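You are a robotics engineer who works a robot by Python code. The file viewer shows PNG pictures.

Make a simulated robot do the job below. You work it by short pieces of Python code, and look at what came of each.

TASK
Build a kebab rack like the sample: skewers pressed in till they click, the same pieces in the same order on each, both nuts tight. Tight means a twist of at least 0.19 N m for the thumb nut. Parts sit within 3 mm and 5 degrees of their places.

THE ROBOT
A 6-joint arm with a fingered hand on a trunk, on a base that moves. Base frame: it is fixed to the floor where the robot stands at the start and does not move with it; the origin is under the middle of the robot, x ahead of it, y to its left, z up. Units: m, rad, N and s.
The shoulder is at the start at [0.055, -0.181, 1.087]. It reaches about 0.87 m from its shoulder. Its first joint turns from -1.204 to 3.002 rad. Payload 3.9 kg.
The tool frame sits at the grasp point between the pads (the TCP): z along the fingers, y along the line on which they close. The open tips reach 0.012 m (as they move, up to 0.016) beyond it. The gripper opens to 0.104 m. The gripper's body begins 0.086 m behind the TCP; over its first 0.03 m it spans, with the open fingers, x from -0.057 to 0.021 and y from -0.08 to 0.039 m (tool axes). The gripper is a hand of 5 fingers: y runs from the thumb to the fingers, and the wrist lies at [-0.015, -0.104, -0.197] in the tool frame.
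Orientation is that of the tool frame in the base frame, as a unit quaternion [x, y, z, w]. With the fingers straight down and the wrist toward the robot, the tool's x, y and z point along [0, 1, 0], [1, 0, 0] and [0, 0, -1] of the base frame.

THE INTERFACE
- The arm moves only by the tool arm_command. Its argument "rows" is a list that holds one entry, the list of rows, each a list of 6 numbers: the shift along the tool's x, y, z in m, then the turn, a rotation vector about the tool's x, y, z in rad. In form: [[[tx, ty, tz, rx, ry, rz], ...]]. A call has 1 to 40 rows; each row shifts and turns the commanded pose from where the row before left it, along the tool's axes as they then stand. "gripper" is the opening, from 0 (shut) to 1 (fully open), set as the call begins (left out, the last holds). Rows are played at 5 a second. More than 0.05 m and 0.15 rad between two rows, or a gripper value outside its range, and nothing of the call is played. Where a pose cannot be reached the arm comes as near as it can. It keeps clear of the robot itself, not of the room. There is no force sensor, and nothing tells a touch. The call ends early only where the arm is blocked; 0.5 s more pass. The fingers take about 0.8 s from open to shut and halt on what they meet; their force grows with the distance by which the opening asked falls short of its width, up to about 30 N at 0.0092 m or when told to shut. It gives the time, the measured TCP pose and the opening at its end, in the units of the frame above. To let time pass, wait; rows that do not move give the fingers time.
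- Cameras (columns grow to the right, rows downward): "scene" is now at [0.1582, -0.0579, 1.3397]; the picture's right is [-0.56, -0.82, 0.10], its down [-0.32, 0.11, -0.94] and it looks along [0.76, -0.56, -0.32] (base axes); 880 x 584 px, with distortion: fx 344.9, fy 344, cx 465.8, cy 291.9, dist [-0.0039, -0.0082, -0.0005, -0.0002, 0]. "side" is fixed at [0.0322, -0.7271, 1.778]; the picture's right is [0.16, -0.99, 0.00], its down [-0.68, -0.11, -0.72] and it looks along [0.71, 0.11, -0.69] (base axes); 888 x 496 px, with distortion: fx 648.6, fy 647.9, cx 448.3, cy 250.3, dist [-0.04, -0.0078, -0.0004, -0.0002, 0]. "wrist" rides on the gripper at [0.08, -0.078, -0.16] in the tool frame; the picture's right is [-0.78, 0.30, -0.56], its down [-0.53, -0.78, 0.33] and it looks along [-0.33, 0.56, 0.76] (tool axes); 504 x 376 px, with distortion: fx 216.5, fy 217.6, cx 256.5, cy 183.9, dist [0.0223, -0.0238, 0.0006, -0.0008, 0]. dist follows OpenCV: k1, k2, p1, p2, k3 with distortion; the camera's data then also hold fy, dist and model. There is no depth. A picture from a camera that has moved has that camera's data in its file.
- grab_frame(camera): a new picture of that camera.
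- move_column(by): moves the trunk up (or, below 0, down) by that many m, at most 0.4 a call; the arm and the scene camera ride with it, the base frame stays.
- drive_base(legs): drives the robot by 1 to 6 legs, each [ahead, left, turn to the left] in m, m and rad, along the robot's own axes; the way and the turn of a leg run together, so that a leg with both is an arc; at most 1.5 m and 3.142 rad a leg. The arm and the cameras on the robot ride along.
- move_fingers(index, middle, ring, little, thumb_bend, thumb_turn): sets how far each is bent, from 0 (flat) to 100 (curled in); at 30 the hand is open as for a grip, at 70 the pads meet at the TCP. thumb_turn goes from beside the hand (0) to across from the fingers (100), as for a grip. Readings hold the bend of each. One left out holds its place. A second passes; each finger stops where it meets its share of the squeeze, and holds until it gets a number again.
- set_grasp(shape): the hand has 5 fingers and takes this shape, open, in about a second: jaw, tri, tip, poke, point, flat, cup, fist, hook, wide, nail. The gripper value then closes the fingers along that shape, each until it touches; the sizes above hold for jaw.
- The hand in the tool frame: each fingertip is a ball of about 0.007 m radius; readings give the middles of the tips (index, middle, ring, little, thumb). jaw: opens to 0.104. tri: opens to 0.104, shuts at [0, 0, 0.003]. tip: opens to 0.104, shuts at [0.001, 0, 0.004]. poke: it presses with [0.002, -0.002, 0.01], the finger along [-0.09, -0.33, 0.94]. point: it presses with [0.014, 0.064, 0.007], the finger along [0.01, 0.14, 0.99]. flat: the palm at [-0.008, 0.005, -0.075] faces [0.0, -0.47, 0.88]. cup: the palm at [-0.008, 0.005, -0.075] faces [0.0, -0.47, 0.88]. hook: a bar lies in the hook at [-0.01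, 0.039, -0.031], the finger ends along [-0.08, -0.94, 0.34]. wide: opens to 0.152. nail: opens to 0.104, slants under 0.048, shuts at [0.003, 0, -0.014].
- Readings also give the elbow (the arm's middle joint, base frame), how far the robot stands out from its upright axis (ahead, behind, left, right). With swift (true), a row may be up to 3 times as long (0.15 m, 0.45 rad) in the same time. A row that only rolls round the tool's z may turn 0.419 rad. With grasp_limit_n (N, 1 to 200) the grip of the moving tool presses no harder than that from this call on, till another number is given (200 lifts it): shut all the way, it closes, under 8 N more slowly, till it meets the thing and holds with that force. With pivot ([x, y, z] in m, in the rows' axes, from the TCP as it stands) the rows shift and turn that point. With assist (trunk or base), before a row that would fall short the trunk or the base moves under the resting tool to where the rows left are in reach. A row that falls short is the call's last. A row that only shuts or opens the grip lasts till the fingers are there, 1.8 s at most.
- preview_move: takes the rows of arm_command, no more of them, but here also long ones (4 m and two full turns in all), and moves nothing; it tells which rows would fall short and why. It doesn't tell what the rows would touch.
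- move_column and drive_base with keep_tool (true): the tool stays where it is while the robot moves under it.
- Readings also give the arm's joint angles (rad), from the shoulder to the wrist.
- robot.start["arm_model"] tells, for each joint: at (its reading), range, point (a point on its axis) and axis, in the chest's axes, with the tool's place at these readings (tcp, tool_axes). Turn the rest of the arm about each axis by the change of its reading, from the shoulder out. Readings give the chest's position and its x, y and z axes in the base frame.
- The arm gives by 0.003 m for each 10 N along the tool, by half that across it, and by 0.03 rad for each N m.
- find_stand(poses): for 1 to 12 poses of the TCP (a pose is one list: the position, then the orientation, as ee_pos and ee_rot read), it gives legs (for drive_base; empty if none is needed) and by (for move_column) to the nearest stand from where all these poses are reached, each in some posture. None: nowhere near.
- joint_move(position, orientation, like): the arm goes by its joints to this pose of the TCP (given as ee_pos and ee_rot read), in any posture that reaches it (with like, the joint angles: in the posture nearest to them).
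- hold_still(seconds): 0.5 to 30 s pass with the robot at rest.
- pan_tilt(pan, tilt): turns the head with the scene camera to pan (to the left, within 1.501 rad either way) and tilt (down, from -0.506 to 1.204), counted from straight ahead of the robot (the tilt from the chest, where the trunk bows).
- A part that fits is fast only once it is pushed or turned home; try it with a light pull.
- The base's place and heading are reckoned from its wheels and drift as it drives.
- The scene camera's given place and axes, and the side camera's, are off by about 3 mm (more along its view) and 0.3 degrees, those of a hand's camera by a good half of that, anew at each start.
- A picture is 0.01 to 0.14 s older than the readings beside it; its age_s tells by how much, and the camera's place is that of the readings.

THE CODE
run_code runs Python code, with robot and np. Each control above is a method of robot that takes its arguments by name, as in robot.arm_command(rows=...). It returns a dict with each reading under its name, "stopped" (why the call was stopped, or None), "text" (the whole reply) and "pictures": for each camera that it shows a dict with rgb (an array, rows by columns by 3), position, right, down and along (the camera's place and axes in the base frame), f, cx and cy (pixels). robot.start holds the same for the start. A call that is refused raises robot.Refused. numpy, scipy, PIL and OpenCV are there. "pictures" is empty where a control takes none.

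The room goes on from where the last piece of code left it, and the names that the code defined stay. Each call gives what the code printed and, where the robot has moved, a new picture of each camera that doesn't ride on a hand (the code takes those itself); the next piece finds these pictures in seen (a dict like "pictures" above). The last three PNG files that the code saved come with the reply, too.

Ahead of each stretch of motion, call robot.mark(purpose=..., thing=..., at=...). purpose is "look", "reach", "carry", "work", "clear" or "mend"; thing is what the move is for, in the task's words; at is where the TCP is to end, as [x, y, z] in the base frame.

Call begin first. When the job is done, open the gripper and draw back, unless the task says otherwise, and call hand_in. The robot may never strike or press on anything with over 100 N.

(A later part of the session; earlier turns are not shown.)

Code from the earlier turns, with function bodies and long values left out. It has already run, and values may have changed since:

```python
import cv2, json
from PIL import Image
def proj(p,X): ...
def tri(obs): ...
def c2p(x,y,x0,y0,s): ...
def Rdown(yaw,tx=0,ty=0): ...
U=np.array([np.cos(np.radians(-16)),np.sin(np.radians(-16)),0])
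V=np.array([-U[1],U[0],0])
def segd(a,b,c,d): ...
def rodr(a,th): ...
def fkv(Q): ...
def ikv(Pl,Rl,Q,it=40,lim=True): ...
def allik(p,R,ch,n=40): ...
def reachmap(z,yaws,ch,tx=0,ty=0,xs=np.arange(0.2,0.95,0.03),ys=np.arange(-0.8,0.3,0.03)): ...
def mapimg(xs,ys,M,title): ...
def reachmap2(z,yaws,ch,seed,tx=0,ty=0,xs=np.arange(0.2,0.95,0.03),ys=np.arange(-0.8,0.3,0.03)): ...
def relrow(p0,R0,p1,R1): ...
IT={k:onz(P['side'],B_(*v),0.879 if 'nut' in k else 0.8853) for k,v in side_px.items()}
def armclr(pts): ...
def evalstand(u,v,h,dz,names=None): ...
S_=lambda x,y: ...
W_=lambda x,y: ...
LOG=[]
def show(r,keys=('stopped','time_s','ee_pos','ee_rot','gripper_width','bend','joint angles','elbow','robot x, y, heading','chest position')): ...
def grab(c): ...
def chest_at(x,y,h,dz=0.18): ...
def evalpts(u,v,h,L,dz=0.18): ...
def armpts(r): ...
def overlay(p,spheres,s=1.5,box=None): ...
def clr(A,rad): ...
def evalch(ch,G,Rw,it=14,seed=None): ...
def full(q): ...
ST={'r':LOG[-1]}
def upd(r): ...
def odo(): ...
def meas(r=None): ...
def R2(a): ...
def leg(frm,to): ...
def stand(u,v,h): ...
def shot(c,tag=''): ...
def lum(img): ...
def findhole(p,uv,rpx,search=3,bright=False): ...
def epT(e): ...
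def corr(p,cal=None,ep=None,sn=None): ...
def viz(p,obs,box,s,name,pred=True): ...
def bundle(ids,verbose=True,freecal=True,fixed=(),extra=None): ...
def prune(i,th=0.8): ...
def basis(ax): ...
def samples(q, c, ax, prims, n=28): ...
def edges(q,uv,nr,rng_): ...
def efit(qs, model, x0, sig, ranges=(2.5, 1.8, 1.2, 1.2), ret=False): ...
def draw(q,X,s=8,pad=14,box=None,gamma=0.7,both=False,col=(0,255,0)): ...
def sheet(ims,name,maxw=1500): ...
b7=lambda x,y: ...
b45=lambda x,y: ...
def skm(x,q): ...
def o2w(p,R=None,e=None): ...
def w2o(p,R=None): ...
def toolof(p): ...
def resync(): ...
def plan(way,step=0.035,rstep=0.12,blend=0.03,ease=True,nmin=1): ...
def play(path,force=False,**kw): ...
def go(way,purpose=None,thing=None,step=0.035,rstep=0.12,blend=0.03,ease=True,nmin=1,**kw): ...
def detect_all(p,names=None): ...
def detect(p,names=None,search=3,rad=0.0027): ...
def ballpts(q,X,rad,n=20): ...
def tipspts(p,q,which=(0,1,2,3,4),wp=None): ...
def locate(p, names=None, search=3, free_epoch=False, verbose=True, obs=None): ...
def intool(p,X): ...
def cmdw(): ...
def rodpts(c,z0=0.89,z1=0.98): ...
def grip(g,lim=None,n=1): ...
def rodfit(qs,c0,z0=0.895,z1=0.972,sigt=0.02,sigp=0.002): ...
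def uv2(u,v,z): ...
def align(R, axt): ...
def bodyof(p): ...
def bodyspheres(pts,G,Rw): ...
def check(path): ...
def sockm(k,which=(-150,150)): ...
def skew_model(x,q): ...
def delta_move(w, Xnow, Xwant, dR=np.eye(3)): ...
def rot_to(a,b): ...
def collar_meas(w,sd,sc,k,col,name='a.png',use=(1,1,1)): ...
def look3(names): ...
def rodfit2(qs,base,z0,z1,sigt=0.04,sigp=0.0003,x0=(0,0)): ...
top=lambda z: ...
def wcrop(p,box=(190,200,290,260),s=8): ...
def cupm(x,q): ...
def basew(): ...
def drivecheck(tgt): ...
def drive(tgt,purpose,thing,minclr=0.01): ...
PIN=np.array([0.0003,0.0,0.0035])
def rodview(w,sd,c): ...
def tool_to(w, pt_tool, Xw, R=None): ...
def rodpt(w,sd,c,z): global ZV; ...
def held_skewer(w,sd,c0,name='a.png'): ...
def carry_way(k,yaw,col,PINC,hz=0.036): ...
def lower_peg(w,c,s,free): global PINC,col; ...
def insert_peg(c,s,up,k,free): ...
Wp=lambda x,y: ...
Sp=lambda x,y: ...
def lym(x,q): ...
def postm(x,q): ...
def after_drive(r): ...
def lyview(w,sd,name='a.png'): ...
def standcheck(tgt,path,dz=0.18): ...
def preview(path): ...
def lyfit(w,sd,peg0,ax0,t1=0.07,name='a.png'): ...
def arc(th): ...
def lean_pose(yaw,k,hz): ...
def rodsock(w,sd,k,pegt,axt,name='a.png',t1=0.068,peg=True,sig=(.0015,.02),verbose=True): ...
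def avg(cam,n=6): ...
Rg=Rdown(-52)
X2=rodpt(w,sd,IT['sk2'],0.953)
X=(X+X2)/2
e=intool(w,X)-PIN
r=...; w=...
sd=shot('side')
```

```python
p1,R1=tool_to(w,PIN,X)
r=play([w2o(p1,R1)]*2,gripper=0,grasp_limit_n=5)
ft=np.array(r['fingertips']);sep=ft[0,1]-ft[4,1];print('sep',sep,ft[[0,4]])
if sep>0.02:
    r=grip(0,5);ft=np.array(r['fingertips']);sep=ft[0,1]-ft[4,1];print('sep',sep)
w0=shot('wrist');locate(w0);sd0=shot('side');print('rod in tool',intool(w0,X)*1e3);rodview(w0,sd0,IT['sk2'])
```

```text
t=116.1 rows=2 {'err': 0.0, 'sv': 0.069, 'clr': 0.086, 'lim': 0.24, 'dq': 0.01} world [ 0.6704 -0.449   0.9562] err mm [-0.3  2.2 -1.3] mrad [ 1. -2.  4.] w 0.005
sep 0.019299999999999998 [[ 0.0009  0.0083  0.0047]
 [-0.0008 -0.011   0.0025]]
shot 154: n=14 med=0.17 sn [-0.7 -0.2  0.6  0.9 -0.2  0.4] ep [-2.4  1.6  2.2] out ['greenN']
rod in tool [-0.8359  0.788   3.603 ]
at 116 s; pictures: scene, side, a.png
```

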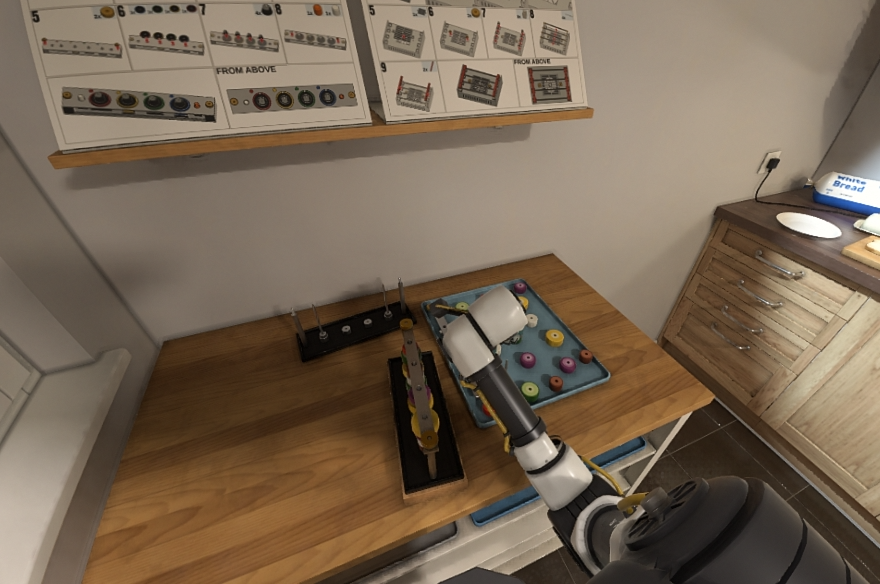

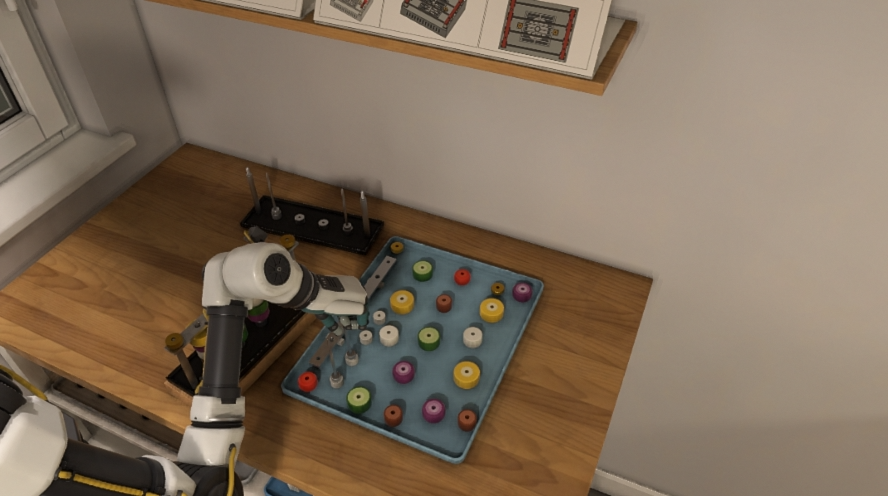

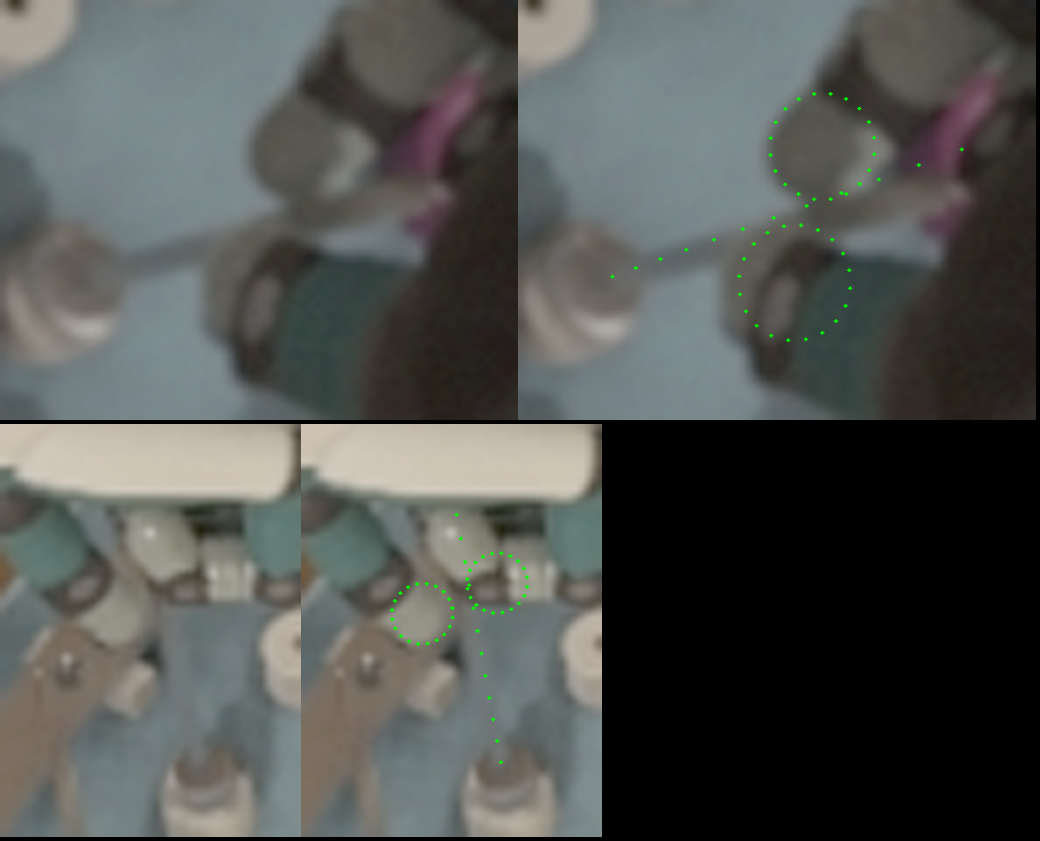

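```python
rr=robot.grab_frame(camera='wrist');print({k:v for k,v in rr.items() if k not in('pictures',)})
print([ (r_['time_s'],r_['ee_pos'],r_['fingertips'][0],r_['fingertips'][4]) for r_ in LOG[-4:]])
```

```text
{'stopped': None, 'text': 'taken', 'taken': ''}
[(113.5, [0.6741, -0.4564, 1.0018], [0.0002, 0.02, 0.0047], [0.0003, -0.021, 0.0023]), (114.7, [0.67, -0.454, 0.957], [0.0002, 0.02, 0.0047], [0.0003, -0.021, 0.0023]), (115.2, [0.6699, -0.4546, 0.956], [0.0002, 0.02, 0.0047], [0.0003, -0.021, 0.0023]), (116.1, [0.672, -0.4515, 0.9562], [0.0009, 0.0083, 0.0047], [-0.0008, -0.011, 0.0025])]
at 116 s; pictures: none, as the robot has not moved
```

```python
cp,cR=cmdw();robot.mark(purpose='carry',thing='skewer',at=[float(a) for a in w2o(cp+[0,0,0.045])])
r=play([w2o(cp+[0,0,z],cR) for z in (0.0,0.001,0.005)],gripper=0)
ft=np.array(r['fingertips']);sep=ft[0,1]-ft[4,1];print('sep',sep,ft[[0,4]])
w=shot('wrist');locate(w);sd=shot('side');print('rod in tool',intool(w,X)*1e3)
rodview(w,sd,IT['sk2'])
```

```text
t=117.3 rows=3 {'err': 0.0, 'sv': 0.068, 'clr': 0.086, 'lim': 0.22, 'dq': 0.02} world [ 0.6704 -0.4506  0.9618] err mm [-0.3  0.6 -0.7] mrad [ 1. -2.  4.] w 0.0
sep 0.0072 [[ 0.0015  0.0019  0.0027]
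 [ 0.0003 -0.0053  0.0016]]
shot 156: n=14 med=0.21 sn [-2.  -0.1  0.9  0.4 -0.8  0.7] ep [-2.4  1.6  2.2] out ['greenN', 'brownR', 'purpleM']
rod in tool [-0.5286  0.7864  9.5105]
at 117 s; pictures: scene, side, a.png
```

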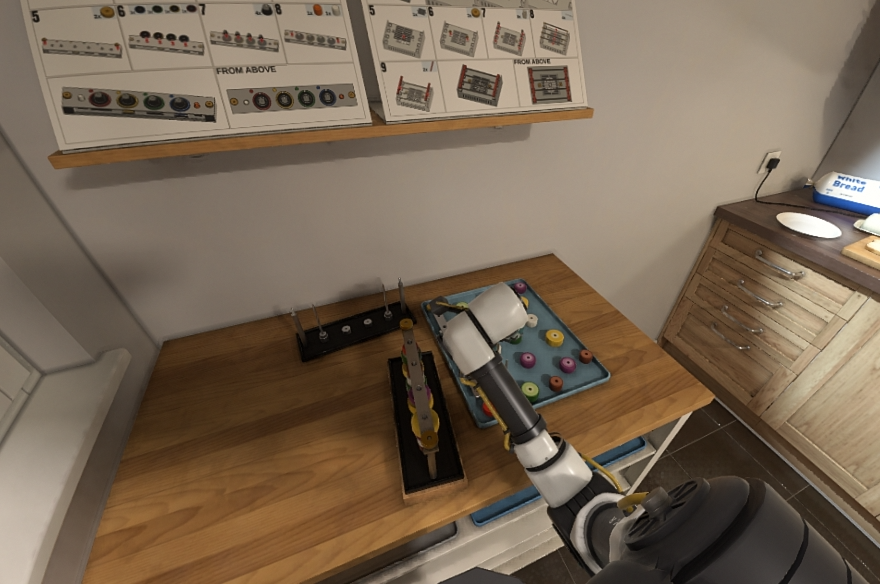

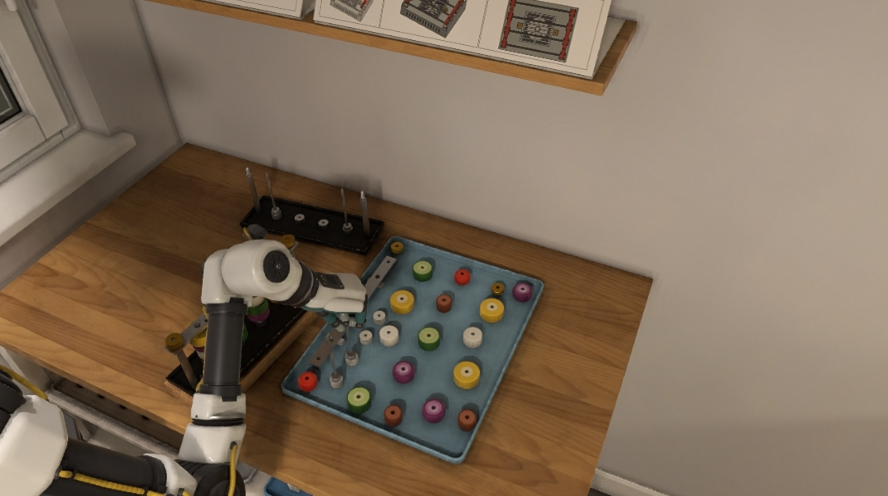

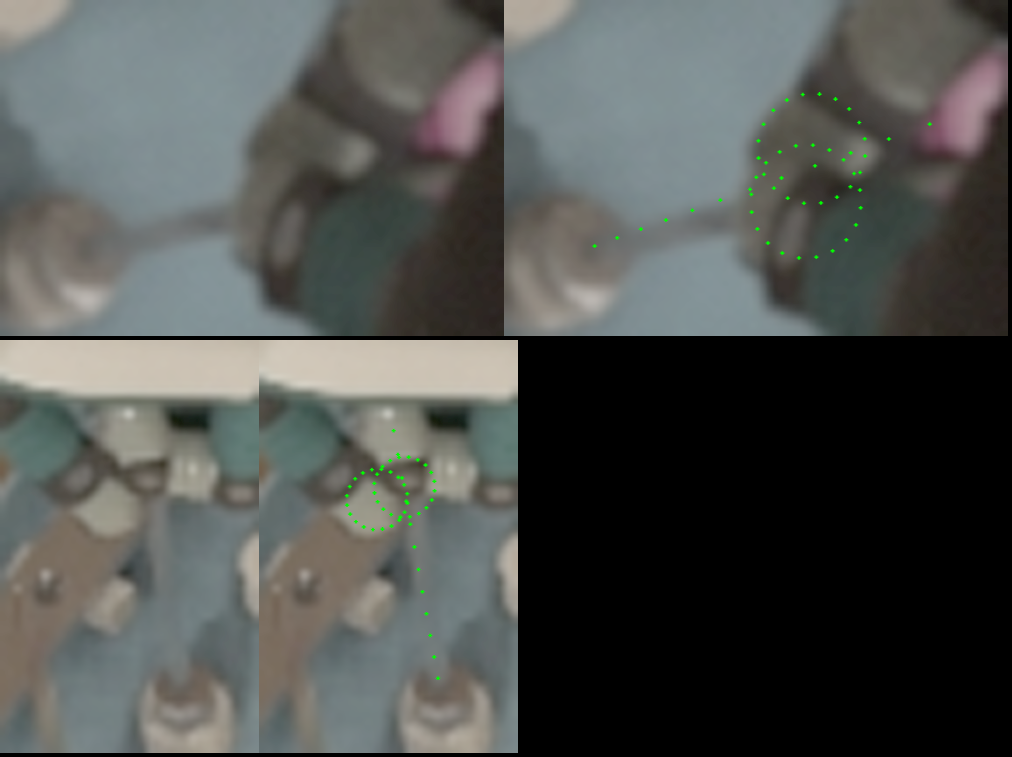

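```python
for r_ in LOG:
    if 'fingertips' in r_ and r_.get('gripper_width',1)<0.03:
        ft=np.array(r_['fingertips'])*1e3
        print(r_['time_s'],r_['gripper_width'],r_['bend'],ft[0],ft[4],'sep',round(ft[0,1]-ft[4,1],1))
```

```text
20.0 0.0 [69.0, 94.0, 96.0, 97.0, 68.0, 100.0] [2.2 5.3 3.7] [  0.7 -10.2   3.1] sep 15.5
20.7 0.0 [75.0, 98.0, 100.0, 100.0, 73.0, 100.0] [  3.7 -11.1  -2.2] [-5.7  5.6 -2.4] sep -16.7
22.2 0.0 [76.0, 100.0, 100.0, 100.0, 75.0, 100.0] [  5.1 -13.5  -3.2] [-5.7  5.5 -3.1] sep -19.0
23.4 0.0256 [60.0, 94.0, 97.0, 98.0, 58.0, 100.0] [ 1.3 20.2  3.8] [ -1.9 -24.1   3.7] sep 44.3
31.7 0.0258 [60.0, 93.0, 95.0, 96.0, 61.0, 100.0] [-0.1 20.3  3.9] [  0.  -21.    3.3] sep 41.3
33.0 0.0258 [60.0, 93.0, 95.0, 96.0, 61.0, 100.0] [-0.1 20.3  3.9] [  0.  -21.    3.3] sep 41.3
33.7 0.0258 [60.0, 93.0, 95.0, 96.0, 61.0, 100.0] [-0.1 20.3  3.9] [  0.  -21.    3.3] sep 41.3
35.4 0.0001 [67.0, 96.0, 98.0, 100.0, 70.0, 100.0] [0.9 7.7 4.4] [ 0.3 -6.6  3.2] sep 14.3
37.2 0.0011 [68.0, 97.0, 99.0, 100.0, 70.0, 100.0] [1.2 8.1 4.1] [ 0.3 -6.6  3.2] sep 14.7
41.6 0.0001 [67.0, 97.0, 99.0, 100.0, 70.0, 100.0] [1.6 7.4 3.9] [-0.4 -7.4  4. ] sep 14.8
42.7 0.0001 [67.0, 97.0, 99.0, 100.0, 70.0, 100.0] [1.6 7.4 3.9] [-0.4 -7.4  4. ] sep 14.8
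44.2 0.0001 [67.0, 97.0, 99.0, 100.0, 70.0, 100.0] [1.6 7.4 3.9] [-0.4 -7.4  4. ] sep 14.8
45.6 0.0001 [70.0, 97.0, 99.0, 100.0, 70.0, 100.0] [2.2 5.  4.5] [ 0.3 -4.4  2.9] sep 9.4
46.7 0.0215 [61.0, 93.0, 95.0, 96.0, 62.0, 100.0] [ 0.2 17.7  3.9] [ -0.1 -18.8   2.9] sep 36.5
47.7 0.0215 [61.0, 93.0, 95.0, 96.0, 62.0, 100.0] [ 0.2 17.7  3.9] [ -0.1 -18.8   2.9] sep 36.5
49.2 0.0 [67.0, 96.0, 98.0, 99.0, 70.0, 100.0] [1.  8.  3.7] [-1.1 -6.9  2.8] sep 14.9
49.9 0.0 [68.0, 100.0, 100.0, 100.0, 70.0, 100.0] [1.  8.  3.7] [-1.1 -6.   2.4] sep 14.0
51.2 0.0 [69.0, 100.0, 100.0, 100.0, 70.0, 100.0] [2.2 7.1 3.9] [ 1.5 -6.7  3.2] sep 13.8
51.9 0.0 [70.0, 100.0, 100.0, 100.0, 70.0, 100.0] [2.  5.7 4.2] [ 1.5 -6.7  3.2] sep 12.4
52.6 0.0 [70.0, 100.0, 100.0, 100.0, 70.0, 100.0] [2.  5.7 4.2] [ 1.5 -6.7  3.2] sep 12.4
53.7 0.0 [67.0, 100.0, 100.0, 100.0, 70.0, 100.0] [0.8 8.3 4.9] [ 2.6 -6.3  3. ] sep 14.6
56.2 0.0256 [59.0, 93.0, 95.0, 96.0, 60.0, 100.0] [ 0.3 19.9  4.3] [  0.  -20.4   2.5] sep 40.3
57.3 0.0256 [59.0, 93.0, 95.0, 96.0, 60.0, 100.0] [ 0.3 19.9  4.3] [  0.  -20.4   2.5] sep 40.3
60.6 0.0254 [59.0, 93.0, 95.0, 96.0, 60.0, 100.0] [ 0.3 19.9  4.3] [  0.  -20.4   2.5] sep 40.3
61.8 0.0254 [59.0, 93.0, 95.0, 96.0, 60.0, 100.0] [ 0.3 19.9  4.3] [  0.  -20.4   2.5] sep 40.3
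62.3 0.0254 [59.0, 93.0, 95.0, 96.0, 60.0, 100.0] [ 0.3 19.9  4.3] [  0.  -20.4   2.5] sep 40.3
64.0 0.0001 [70.0, 96.0, 98.0, 99.0, 68.0, 100.0] [2.  1.9 4.8] [ -0.3 -11.9   2.9] sep 13.8
65.5 0.0001 [68.0, 99.0, 100.0, 100.0, 68.0, 100.0] [2.3 3.7 4.2] [  0.7 -10.    2.5] sep 13.7
69.6 0.0013 [70.0, 97.0, 99.0, 100.0, 68.0, 100.0] [1.8 5.  4.4] [  0.7 -10.    2.5] sep 15.0
70.8 0.0013 [70.0, 97.0, 99.0, 100.0, 68.0, 100.0] [1.8 5.  4.4] [  0.7 -10.    2.5] sep 15.0
72.2 0.0001 [71.0, 97.0, 99.0, 100.0, 68.0, 100.0] [0.9 2.  3.3] [ 0.1 -9.5  2.3] sep 11.5
73.4 0.0154 [63.0, 93.0, 95.0, 96.0, 64.0, 100.0] [-0.5 14.3  4.2] [ -0.4 -17.7   3.1] sep 32.0
75.5 0.0155 [63.0, 93.0, 95.0, 96.0, 64.0, 100.0] [-0.5 14.3  4.2] [ -0.4 -17.7   3.1] sep 32.0
77.0 0.0155 [63.0, 93.0, 95.0, 96.0, 64.0, 100.0] [-0.5 14.3  4.2] [ -0.4 -17.7   3.1] sep 32.0
78.9 0.0155 [63.0, 93.0, 95.0, 96.0, 64.0, 100.0] [-0.5 14.3  4.2] [ -0.4 -17.7   3.1] sep 32.0
80.0 0.0003 [69.0, 94.0, 96.0, 97.0, 70.0, 100.0] [0.8 4.3 4.6] [ 0.2 -8.8  3. ] sep 13.1
81.2 0.0003 [70.0, 99.0, 100.0, 100.0, 70.0, 100.0] [1.9 1.9 4.5] [-0.5 -5.   1.9] sep 6.9
84.3 0.0183 [73.0, 93.0, 95.0, 96.0, 50.0, 100.0] [  2.8  16.4 -13.3] [  1.6 -16.6 -15.6] sep 33.0
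85.4 0.0182 [72.0, 93.0, 95.0, 96.0, 50.0, 100.0] [  2.8  16.4 -13.3] [  1.6 -16.6 -15.6] sep 33.0
86.5 0.0185 [73.0, 93.0, 95.0, 96.0, 50.0, 100.0] [  3.2  15.  -14.8] [  1.6 -16.6 -15.6] sep 31.6
88.2 0.0038 [76.0, 97.0, 99.0, 100.0, 100.0, 100.0] [  3.7   6.1 -14.8] [  2.3 -11.5 -15.7] sep 17.6
89.2 0.0017 [76.0, 97.0, 99.0, 100.0, 50.0, 100.0] [  3.7   5.  -14.3] [  3.1 -10.4 -14.7] sep 15.4
90.5 0.0017 [76.0, 97.0, 99.0, 100.0, 50.0, 100.0] [  3.7   5.  -14.3] [  2.7 -10.1 -16.6] sep 15.1
92.3 0.0007 [76.0, 97.0, 99.0, 100.0, 50.0, 100.0] [  3.7   5.  -14.3] [  3.4 -10.2 -14.7] sep 15.2
94.4 0.0 [76.0, 99.0, 100.0, 100.0, 50.0, 100.0] [  3.7   5.  -14.3] [  1.8 -10.  -15.4] sep 15.0
96.6 0.0 [76.0, 99.0, 100.0, 100.0, 50.0, 100.0] [  3.7   5.  -14.3] [  1.8 -10.  -15.4] sep 15.0
97.6 0.0 [76.0, 99.0, 100.0, 100.0, 50.0, 100.0] [  3.7   5.  -14.3] [  1.8 -10.  -15.4] sep 15.0
98.4 0.0 [76.0, 99.0, 100.0, 100.0, 50.0, 100.0] [  3.7   5.  -14.3] [  1.8 -10.  -15.4] sep 15.0
99.2 0.0 [76.0, 99.0, 100.0, 100.0, 50.0, 100.0] [  3.7   5.  -14.3] [  1.8 -10.  -15.4] sep 15.0
100.3 0.0 [76.0, 99.0, 100.0, 100.0, 50.0, 100.0] [  3.7   5.  -14.3] [  1.8 -10.  -15.4] sep 15.0
101.9 0.0 [76.0, 100.0, 100.0, 100.0, 50.0, 100.0] [  3.7   5.  -14.3] [  1.8 -10.  -15.4] sep 15.0
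103.2 0.0 [76.0, 100.0, 100.0, 100.0, 50.0, 100.0] [  4.9   4.3 -12.6] [  4.1 -10.  -14.1] sep 14.3
104.7 0.0228 [72.0, 93.0, 96.0, 96.0, 50.0, 100.0] [  3.8  19.3 -12.9] [  2.3 -20.6 -15.5] sep 39.9
107.4 0.0228 [71.0, 93.0, 95.0, 96.0, 50.0, 100.0] [  3.8  19.3 -12.9] [  2.3 -20.6 -15.5] sep 39.9
113.5 0.0258 [59.0, 93.0, 95.0, 96.0, 60.0, 100.0] [ 0.2 20.   4.7] [  0.3 -21.    2.3] sep 41.0
114.7 0.0258 [59.0, 93.0, 95.0, 96.0, 60.0, 100.0] [ 0.2 20.   4.7] [  0.3 -21.    2.3] sep 41.0
115.2 0.0258 [59.0, 93.0, 95.0, 96.0, 60.0, 100.0] [ 0.2 20.   4.7] [  0.3 -21.    2.3] sep 41.0
116.1 0.005 [66.0, 93.0, 95.0, 96.0, 67.0, 100.0] [0.9 8.3 4.7] [ -0.8 -11.    2.5] sep 19.3
117.3 0.0 [71.0, 98.0, 99.0, 100.0, 69.0, 100.0] [1.5 1.9 2.7] [ 0.3 -5.3  1.6] sep 7.2
at 117 s; pictures: none, as the robot has not moved
```

```python
PINN=np.array([0.003,-0.0012,-0.008])
XN=np.r_[X[:2],0.959]
p1,R1=tool_to(w,PINN,XN)
robot.mark(purpose='mend',thing='skewer',at=[float(v) for v in w2o(p1)])
r=upd(robot.set_grasp(shape='nail'))
path=plan([w2o(p1,R1)],step=0.006)
r=play(path+path[-1:],gripper=0.14,grasp_limit_n=5)
w=shot('wrist');locate(w);sd=shot('side');X2=rodpt(w,sd,IT['sk2'],0.959);print(X2,'off',(intool(w,X2)-PINN)*1e3);show(r,('bend','fingertips'))
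rodview(w,sd,IT['sk2'])
Image.fromarray(wcrop(w,(215,170,295,260),12)).save('b.png')
```

```text
t=119.8 rows=5 {'err': 0.0, 'sv': 0.068, 'clr': 0.083, 'lim': 0.23, 'dq': 0.02} world [ 0.6694 -0.4549  0.951 ] err mm [ 0.2  0.1 -0. ] mrad [ 1. -2.  4.] w 0.0208
shot 158: n=13 med=0.16 sn [ 0.6 -0.8  1.9  1.   0.5  0.2] ep [-2.4  1.6  2.2] out []
[ 0.6708 -0.4531  0.959 ] off [-0.7991 -1.3477  0.803 ]
bend: [72.0, 93.0, 95.0, 96.0, 50.0, 100.0]; fingertips: [[0.0032, 0.016, -0.0122], [-0.0086, -0.0044, -0.0481], [-0.0233, -0.008, -0.0563], [-0.036, -0.0083, -0.0624], [0.0013, -0.0182, -0.0156]]
at 120 s; pictures: scene, side, a.png, b.png
```

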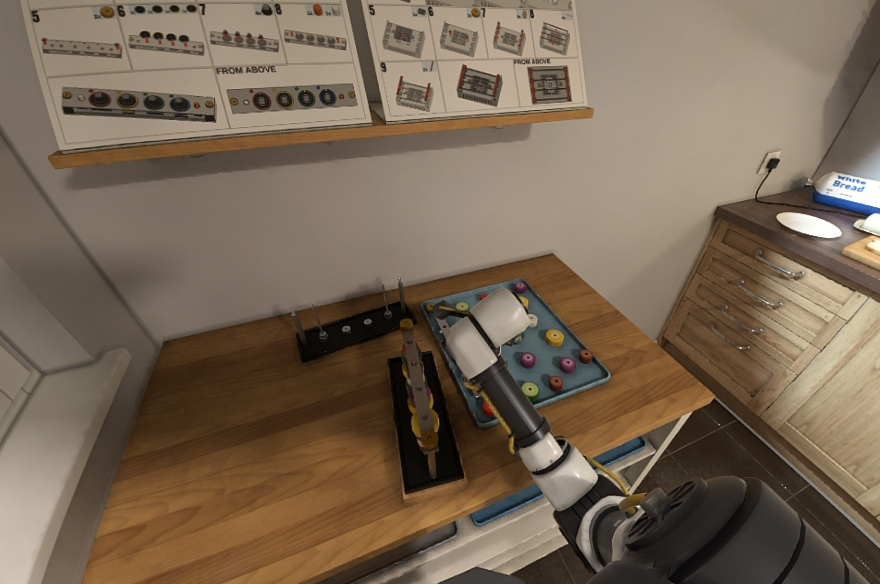

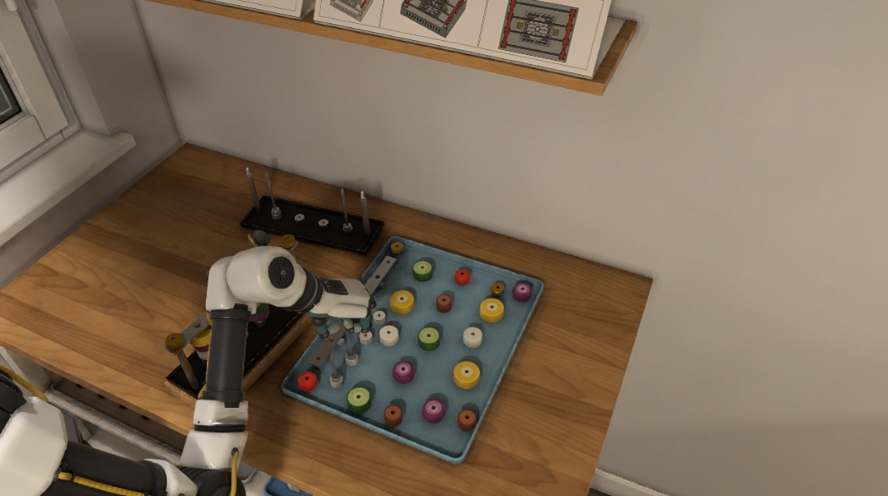

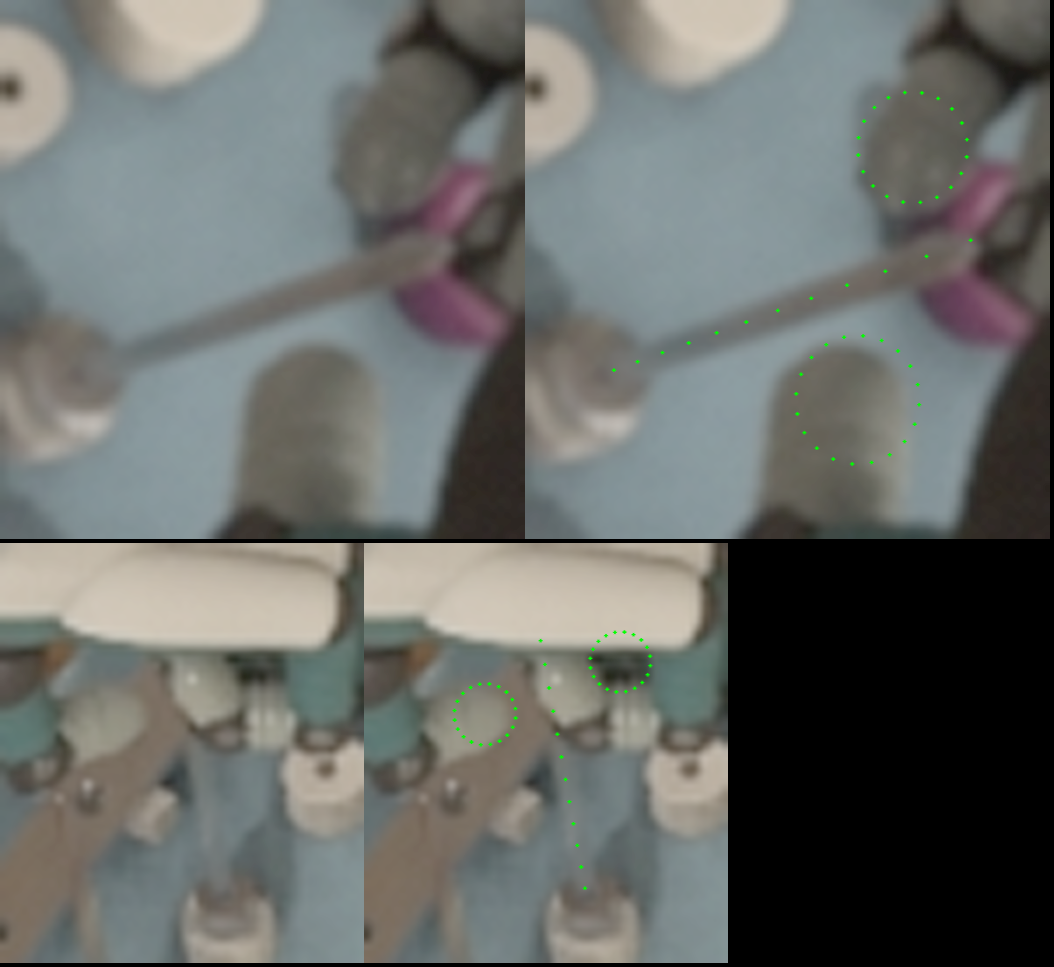

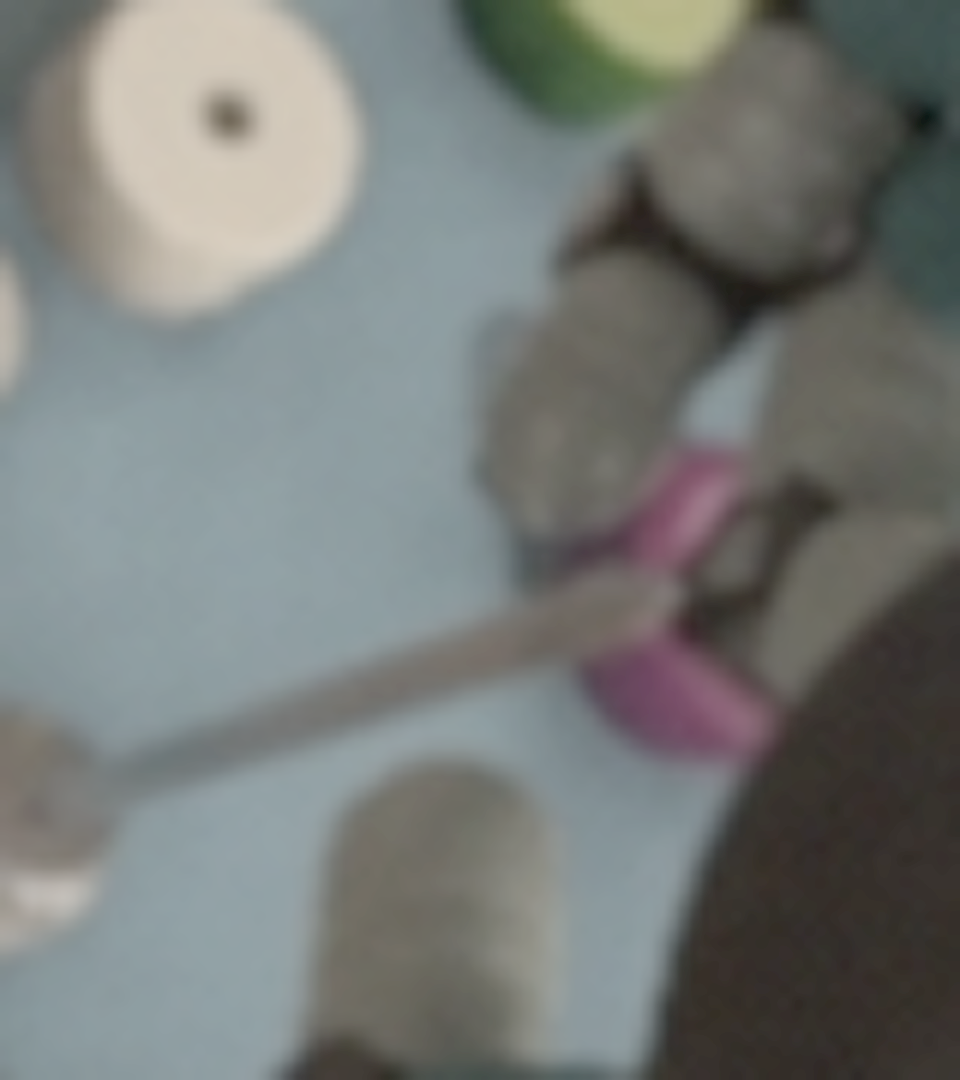

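```python
r=grip(0,5)
ft=np.array(r['fingertips']);sep=ft[0,1]-ft[4,1];print('sep',sep)
w0=shot('wrist');locate(w0)
if sep>0.0135:
    cp,cR=cmdw();robot.mark(purpose='carry',thing='skewer',at=[float(a) for a in w2o(cp+[0,0,0.045])])
    r=play([w2o(cp+[0,0,z],cR) for z in (0.002,0.006)]);ft=np.array(r['fingertips']);sep=ft[0,1]-ft[4,1];print('sep',sep,ft[[0,4]])
w=shot('wrist');locate(w);sd=shot('side')
sheet([wcrop(w0,(190,190,295,265),8),wcrop(w,(190,190,295,265),8),draw(corr(sd),[np.r_[X[:2],z] for z in (0.87,0.97)],10,14)],'a.png',2200)
```

```text
t 121.4 w 0.0001 [76.0, 96.0, 98.0, 99.0, 50.0, 100.0] [[0.0037, 0.0051, -0.0139], [-0.009, -0.004, -0.0524], [-0.0249, -0.0071, -0.0598], [-0.0355, -0.0079, -0.0665], [0.0034, -0.0114, -0.0152]]
sep 0.0165
shot 160: n=13 med=0.13 sn [ 0.5 -1.2  2.1  1.   0.1 -0.3] ep [-2.4  1.6  2.2] out []
t=122.2 rows=2 {'err': 0.0, 'sv': 0.068, 'clr': 0.084, 'lim': 0.24, 'dq': 0.02} world [ 0.6693 -0.4555  0.9568] err mm [ 0.1 -0.5 -0.2] mrad [ 1. -2.  4.] w 0.0001
sep 0.0155 [[ 0.0042  0.0041 -0.013 ]
 [ 0.0034 -0.0114 -0.0152]]
shot 161: n=13 med=0.20 sn [-0.7 -0.6 -0.   0.9 -0.7  0.2] ep [-2.4  1.6  2.2] out []
at 122 s; pictures: scene, side
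```

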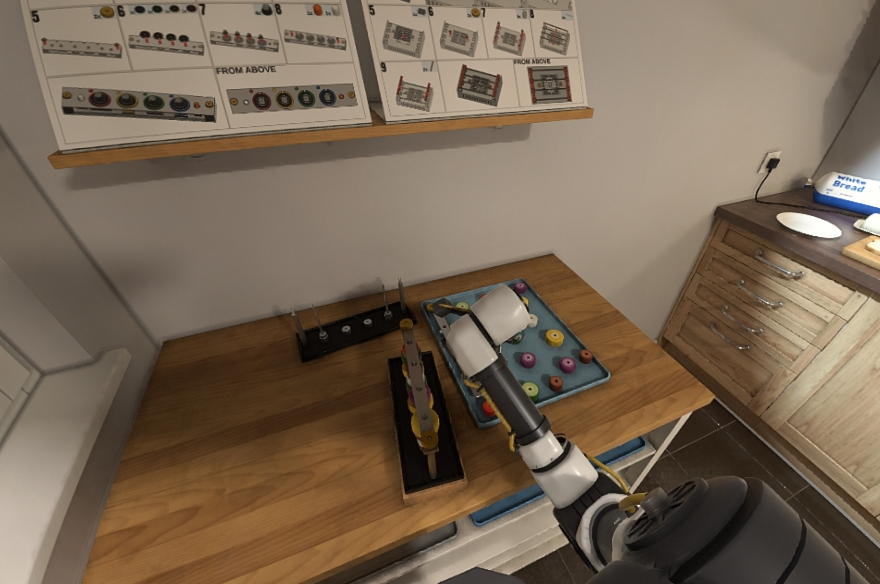

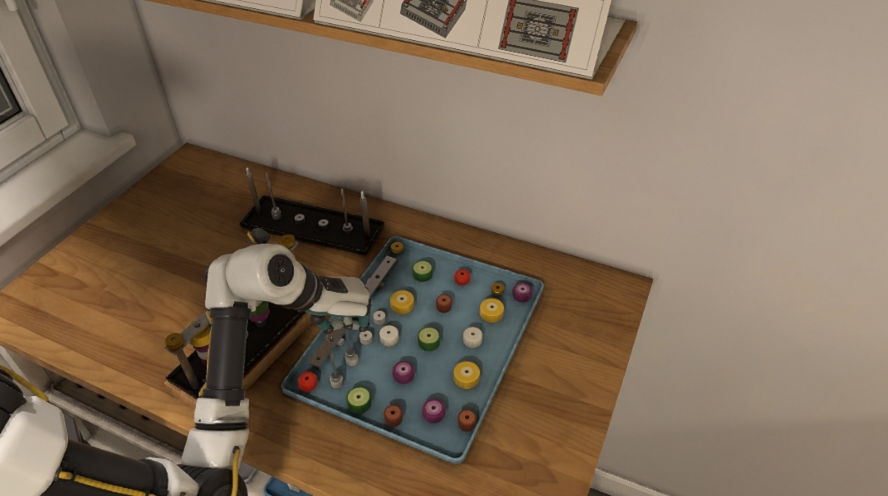

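```python
sheet([wcrop(w0,(190,190,295,265),7),wcrop(w,(190,190,295,265),7),draw(corr(sd),[np.r_[X[:2],z] for z in (0.87,0.97)],8,14)],'a.png',1900)
```

```text
at 122 s; pictures: a.png
```

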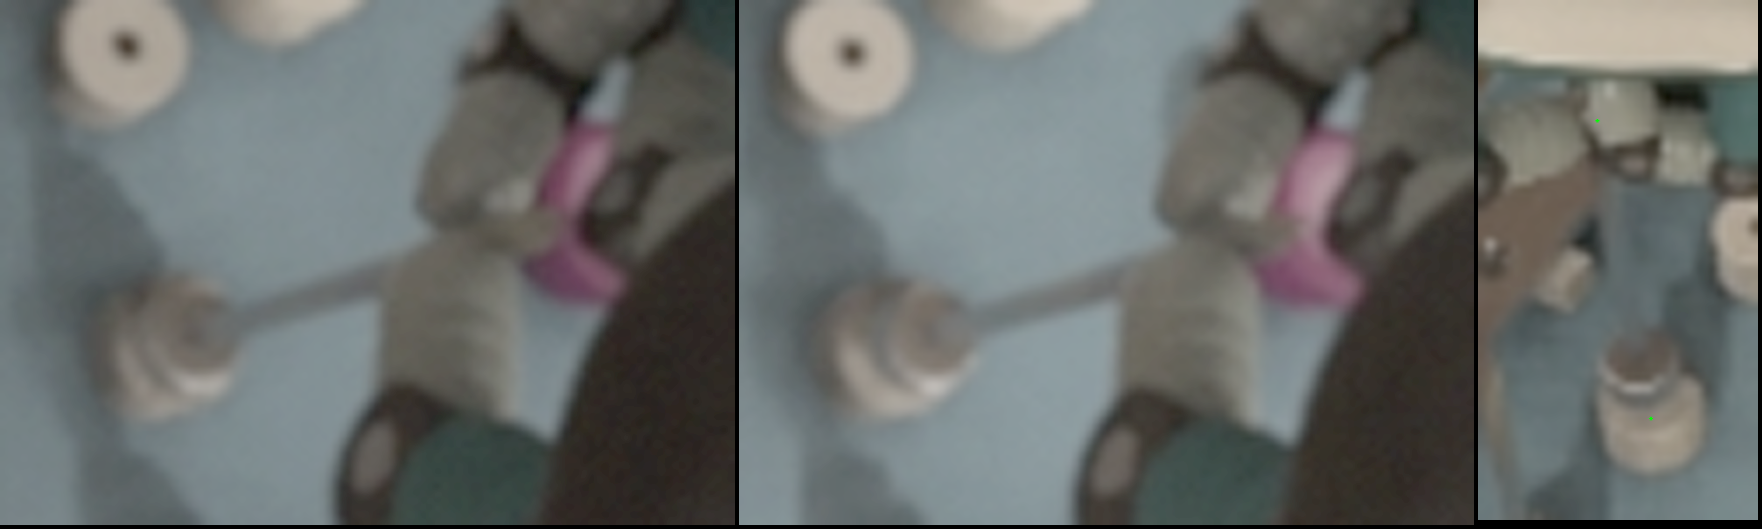

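```python
cp,cR=cmdw()
way=[(cp+[0,0,0.016],cR),(cp+[0,0,0.05],cR),(uv2(0.915,-0.30,1.022),Rdown(-30))]
robot.mark(purpose='carry',thing='skewer',at=[float(a) for a in w2o(way[-1][0])])
path=[w2o(cp+[0,0,z],cR) for z in (0.004,0.011,0.022)]
sv_=ST['cmd'];ST['cmd']=path[-1];path+=plan([w2o(*a) for a in way[1:]],step=0.03,blend=0.02);ST['cmd']=sv_
r=play(path);show(r,('bend','fingertips'))
w=shot('wrist');locate(w);sd=shot('side')
tp,tR=toolof(w)
sheet([wcrop(w,(190,190,295,265),8),draw(corr(sd),[tp,tp-[0,0,0.09]],10,14)],'a.png',1900)
b=basew();tg=np.r_[b[:2],np.radians(25.5-16)];c,G,Rw=drivecheck(tg);print(c,G[-1]@U,G[-1]@V)
```

```text
t=124.9 rows=11 {'err': 0.0, 'sv': 0.061, 'clr': 0.087, 'lim': 0.12, 'dq': 0.12} world [ 0.7974 -0.5398  1.0234] err mm [0.6 0.8 1.4] mrad [-4.  2. -1.] w 0.0001
bend: [76.0, 99.0, 100.0, 100.0, 50.0, 100.0]; fingertips: [[0.0042, 0.0041, -0.013], [-0.0079, -0.0033, -0.0564], [-0.0249, -0.005, -0.0627], [-0.0372, -0.0059, -0.0686], [0.0033, -0.011, -0.0155]]
shot 163: n=10 med=0.18 sn [-1.9 -2.4  1.6  1.2 -0.4 -0.1] ep [-2.4  1.6  2.2] out []
0.063 0.9675261989037914 -0.14650989753256244
at 125 s; pictures: scene, side, a.png
```

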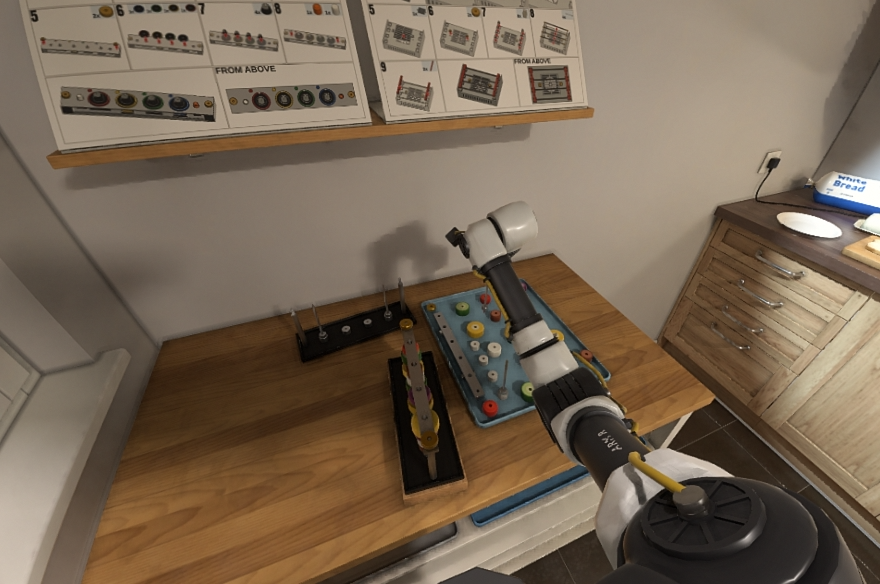

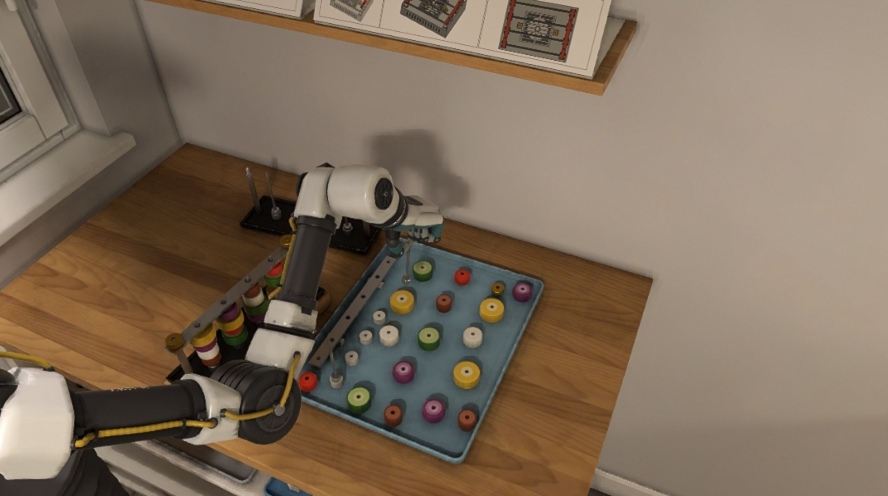

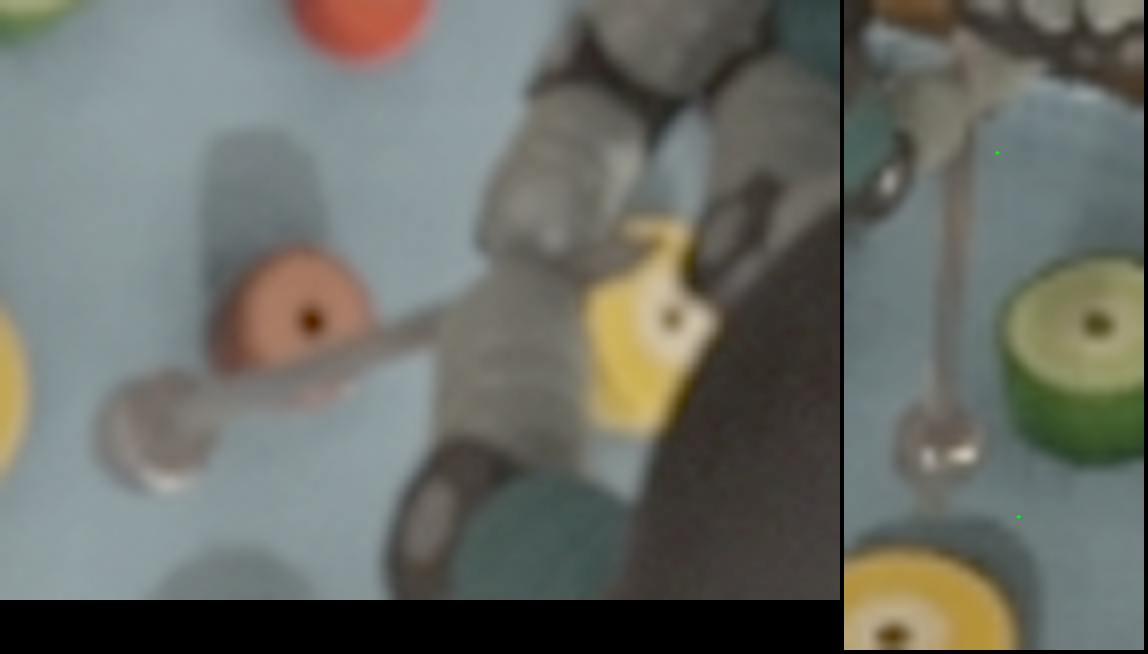

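```python
qw,qs_=corr(w),corr(sd)
uv=proj(qs_,[tp,tp-[0,0,0.09]]);x0,y0=int(uv[:,0].min()-14),int(uv[:,1].min()-14)
c,e=tri([(qw,c2p(166,418,190,190,8)),(qs_,c2p(941-844,428,x0,y0,10))]);print(c,e,intool(w,c)*1e3)
pin=tp+tR@np.array([0.0037,-0.0035,-0.014]);ax=(pin-c)/np.linalg.norm(pin-c)
def rodonly(w,sd,a0,ax0,name='a.png',t1=0.07,verbose=True,pin=None):
    e1,e2,_=basis(ax0);tp,tR=toolof(w)
    def unp(x):
        a=ax0+x[3]*e1+x[4]*e2;return x[:3],a/np.linalg.norm(a)
    def m(x,q):
        a,ax=unp(x);return samples(q,a,ax,[('s',0.036,t1,0.0025,14),('s',0.0135,0.0185,0.0085,3),('c',0.020,0.0085,(80,150)),('c',0.020,0.0085,(210,280)),('c',0.012,0.0085,(-80,80))],n=32)
    qs=[corr(w),corr(sd)];x,s_=efit(qs,m,np.r_[a0,0,0],[.0015]*3+[.02]*2,ranges=(2.0,1.5,1.2,1));a,ax=unp(x)
    sheet([draw(q,m(x,q)[0],sc_,9,gamma=0.6,both=True) for q,sc_ in zip(qs,(8,11))],name,1900)
    if verbose: print('peg',a,'axis',ax.round(3),'| tool peg',(intool(w,a)*1e3).round(1),'ax',(ax@tR).round(3),'at z=-14:',((intool(w,a)+(ax@tR)*(-0.014-intool(w,a)[2])/(ax@tR)[2])*1e3).round(1))
    return a,ax
a,ax=rodonly(w,sd,c-ax*0.02,ax)
```

```text
[ 0.7941 -0.5288  0.958 ] [array([ 0.32, -0.29]), array([-0.2 ,  0.15])] [  8.0334 -10.8165  64.1349]
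peg [ 0.7923 -0.528   0.9393] axis [ 0.037 -0.083  0.996] | tool peg [  7.8 -12.9  82.8] ax [-0.056  0.078 -0.995] at z=-14: [  2.4  -5.3 -14. ]
at 125 s; pictures: a.png
```

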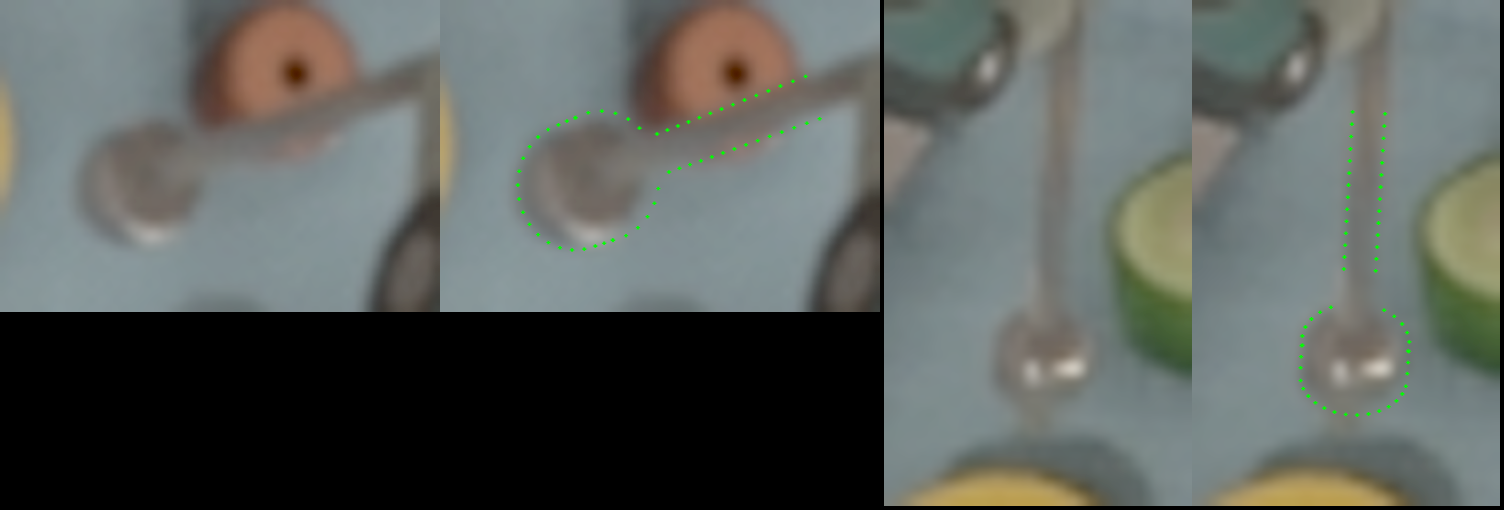

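```python
PEGT=intool(w,a);AXT=ax@tR
sc=drive(tg,'carry','skewer')
def sock_way(k,yaw,hz):
    end,Rr=lean_pose(yaw,k,hz);v=end@V
    return [(uv2(1.0,-0.075,1.022),align(Rdown(yaw-10),-AXT)),(uv2(1.02,v-0.012,1.015),Rr),(end+[0,0,0.016],Rr),(end,Rr)]
for yaw in (0,5,10):
    way=sock_way('sock2',yaw,0.009);print(yaw,check(plan([w2o(*a_) for a_ in way])),check([w2o(way[-1][0]-[0,0,0.03],way[-1][1])]))
way=sock_way('sock2',5,0.009)
path=plan([w2o(*a_) for a_ in way],step=0.03,blend=0.02)
robot.mark(purpose='carry',thing='skewer',at=[float(v) for v in path[-1][0]])
r=play(path+path[-1:]);show(r,('bend','fingertips'))
FR=['sock3','nutA','bar1','bar3','bar4','bar6','greenF','redF','yellowL']
w,sd,sc=look3(FR)
a,ax,s=rodsock(w,sd,'sock2',PEGT,AXT,t1=0.07,sig=(.003,.03))
Image.fromarray(cv2.resize(w['rgb'],None,fx=2.5,fy=2.5,interpolation=cv2.INTER_CUBIC)).save('b.png')
```

```text
shot 165: n=11 med=0.12 sn [-0.2 -0.6 -0.   0.   0.   0.1] ep [-2.2  1.3 -1.2] out ['greenN', 'purpleM']
t=126.2 drive [0.    0.    0.218] clr 0.063 base u,v,h 0.2528 0.0245 25.5 tcp [ 0.8908 -0.4108  1.0234]
0 {'err': 0.0, 'sv': 0.063, 'clr': -0.002, 'lim': 0.49, 'dq': 0.14} {'err': 0.0, 'sv': 0.057, 'clr': 0.03, 'lim': 0.52, 'dq': 0.77}
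5 {'err': 0.0, 'sv': 0.062, 'clr': 0.001, 'lim': 0.49, 'dq': 0.14} {'err': 0.0, 'sv': 0.056, 'clr': 0.032, 'lim': 0.54, 'dq': 0.77}
10 {'err': 0.0, 'sv': 0.059, 'clr': 0.006, 'lim': 0.49, 'dq': 0.15} {'err': 0.0, 'sv': 0.053, 'clr': 0.036, 'lim': 0.56, 'dq': 0.78}
t=128.8 rows=11 {'err': 0.0, 'sv': 0.062, 'clr': 0.002, 'lim': 0.49, 'dq': 0.15} world [ 1.0129 -0.2525  0.9708] err mm [-0.4  0.3 -1.5] mrad [-3. -0. -2.] w 0.0001
bend: [76.0, 98.0, 99.0, 100.0, 50.0, 100.0]; fingertips: [[0.0045, 0.0038, -0.0128], [-0.008, -0.003, -0.0547], [-0.0252, -0.0065, -0.0626], [-0.0351, -0.0065, -0.0686], [0.0033, -0.011, -0.0155]]
few features ['sock3']
peg-sock [2.64 1.09 8.79] +- [0.23 0.18 0.26] axis [-0.022 -0.014  1.   ] sock shift [-0.41  0.5  -0.19] | tool peg [ 10.5 -11.8  82.8] ax [-0.069  0.056 -0.996]
at 129 s; pictures: scene, side, a.png, b.png
```

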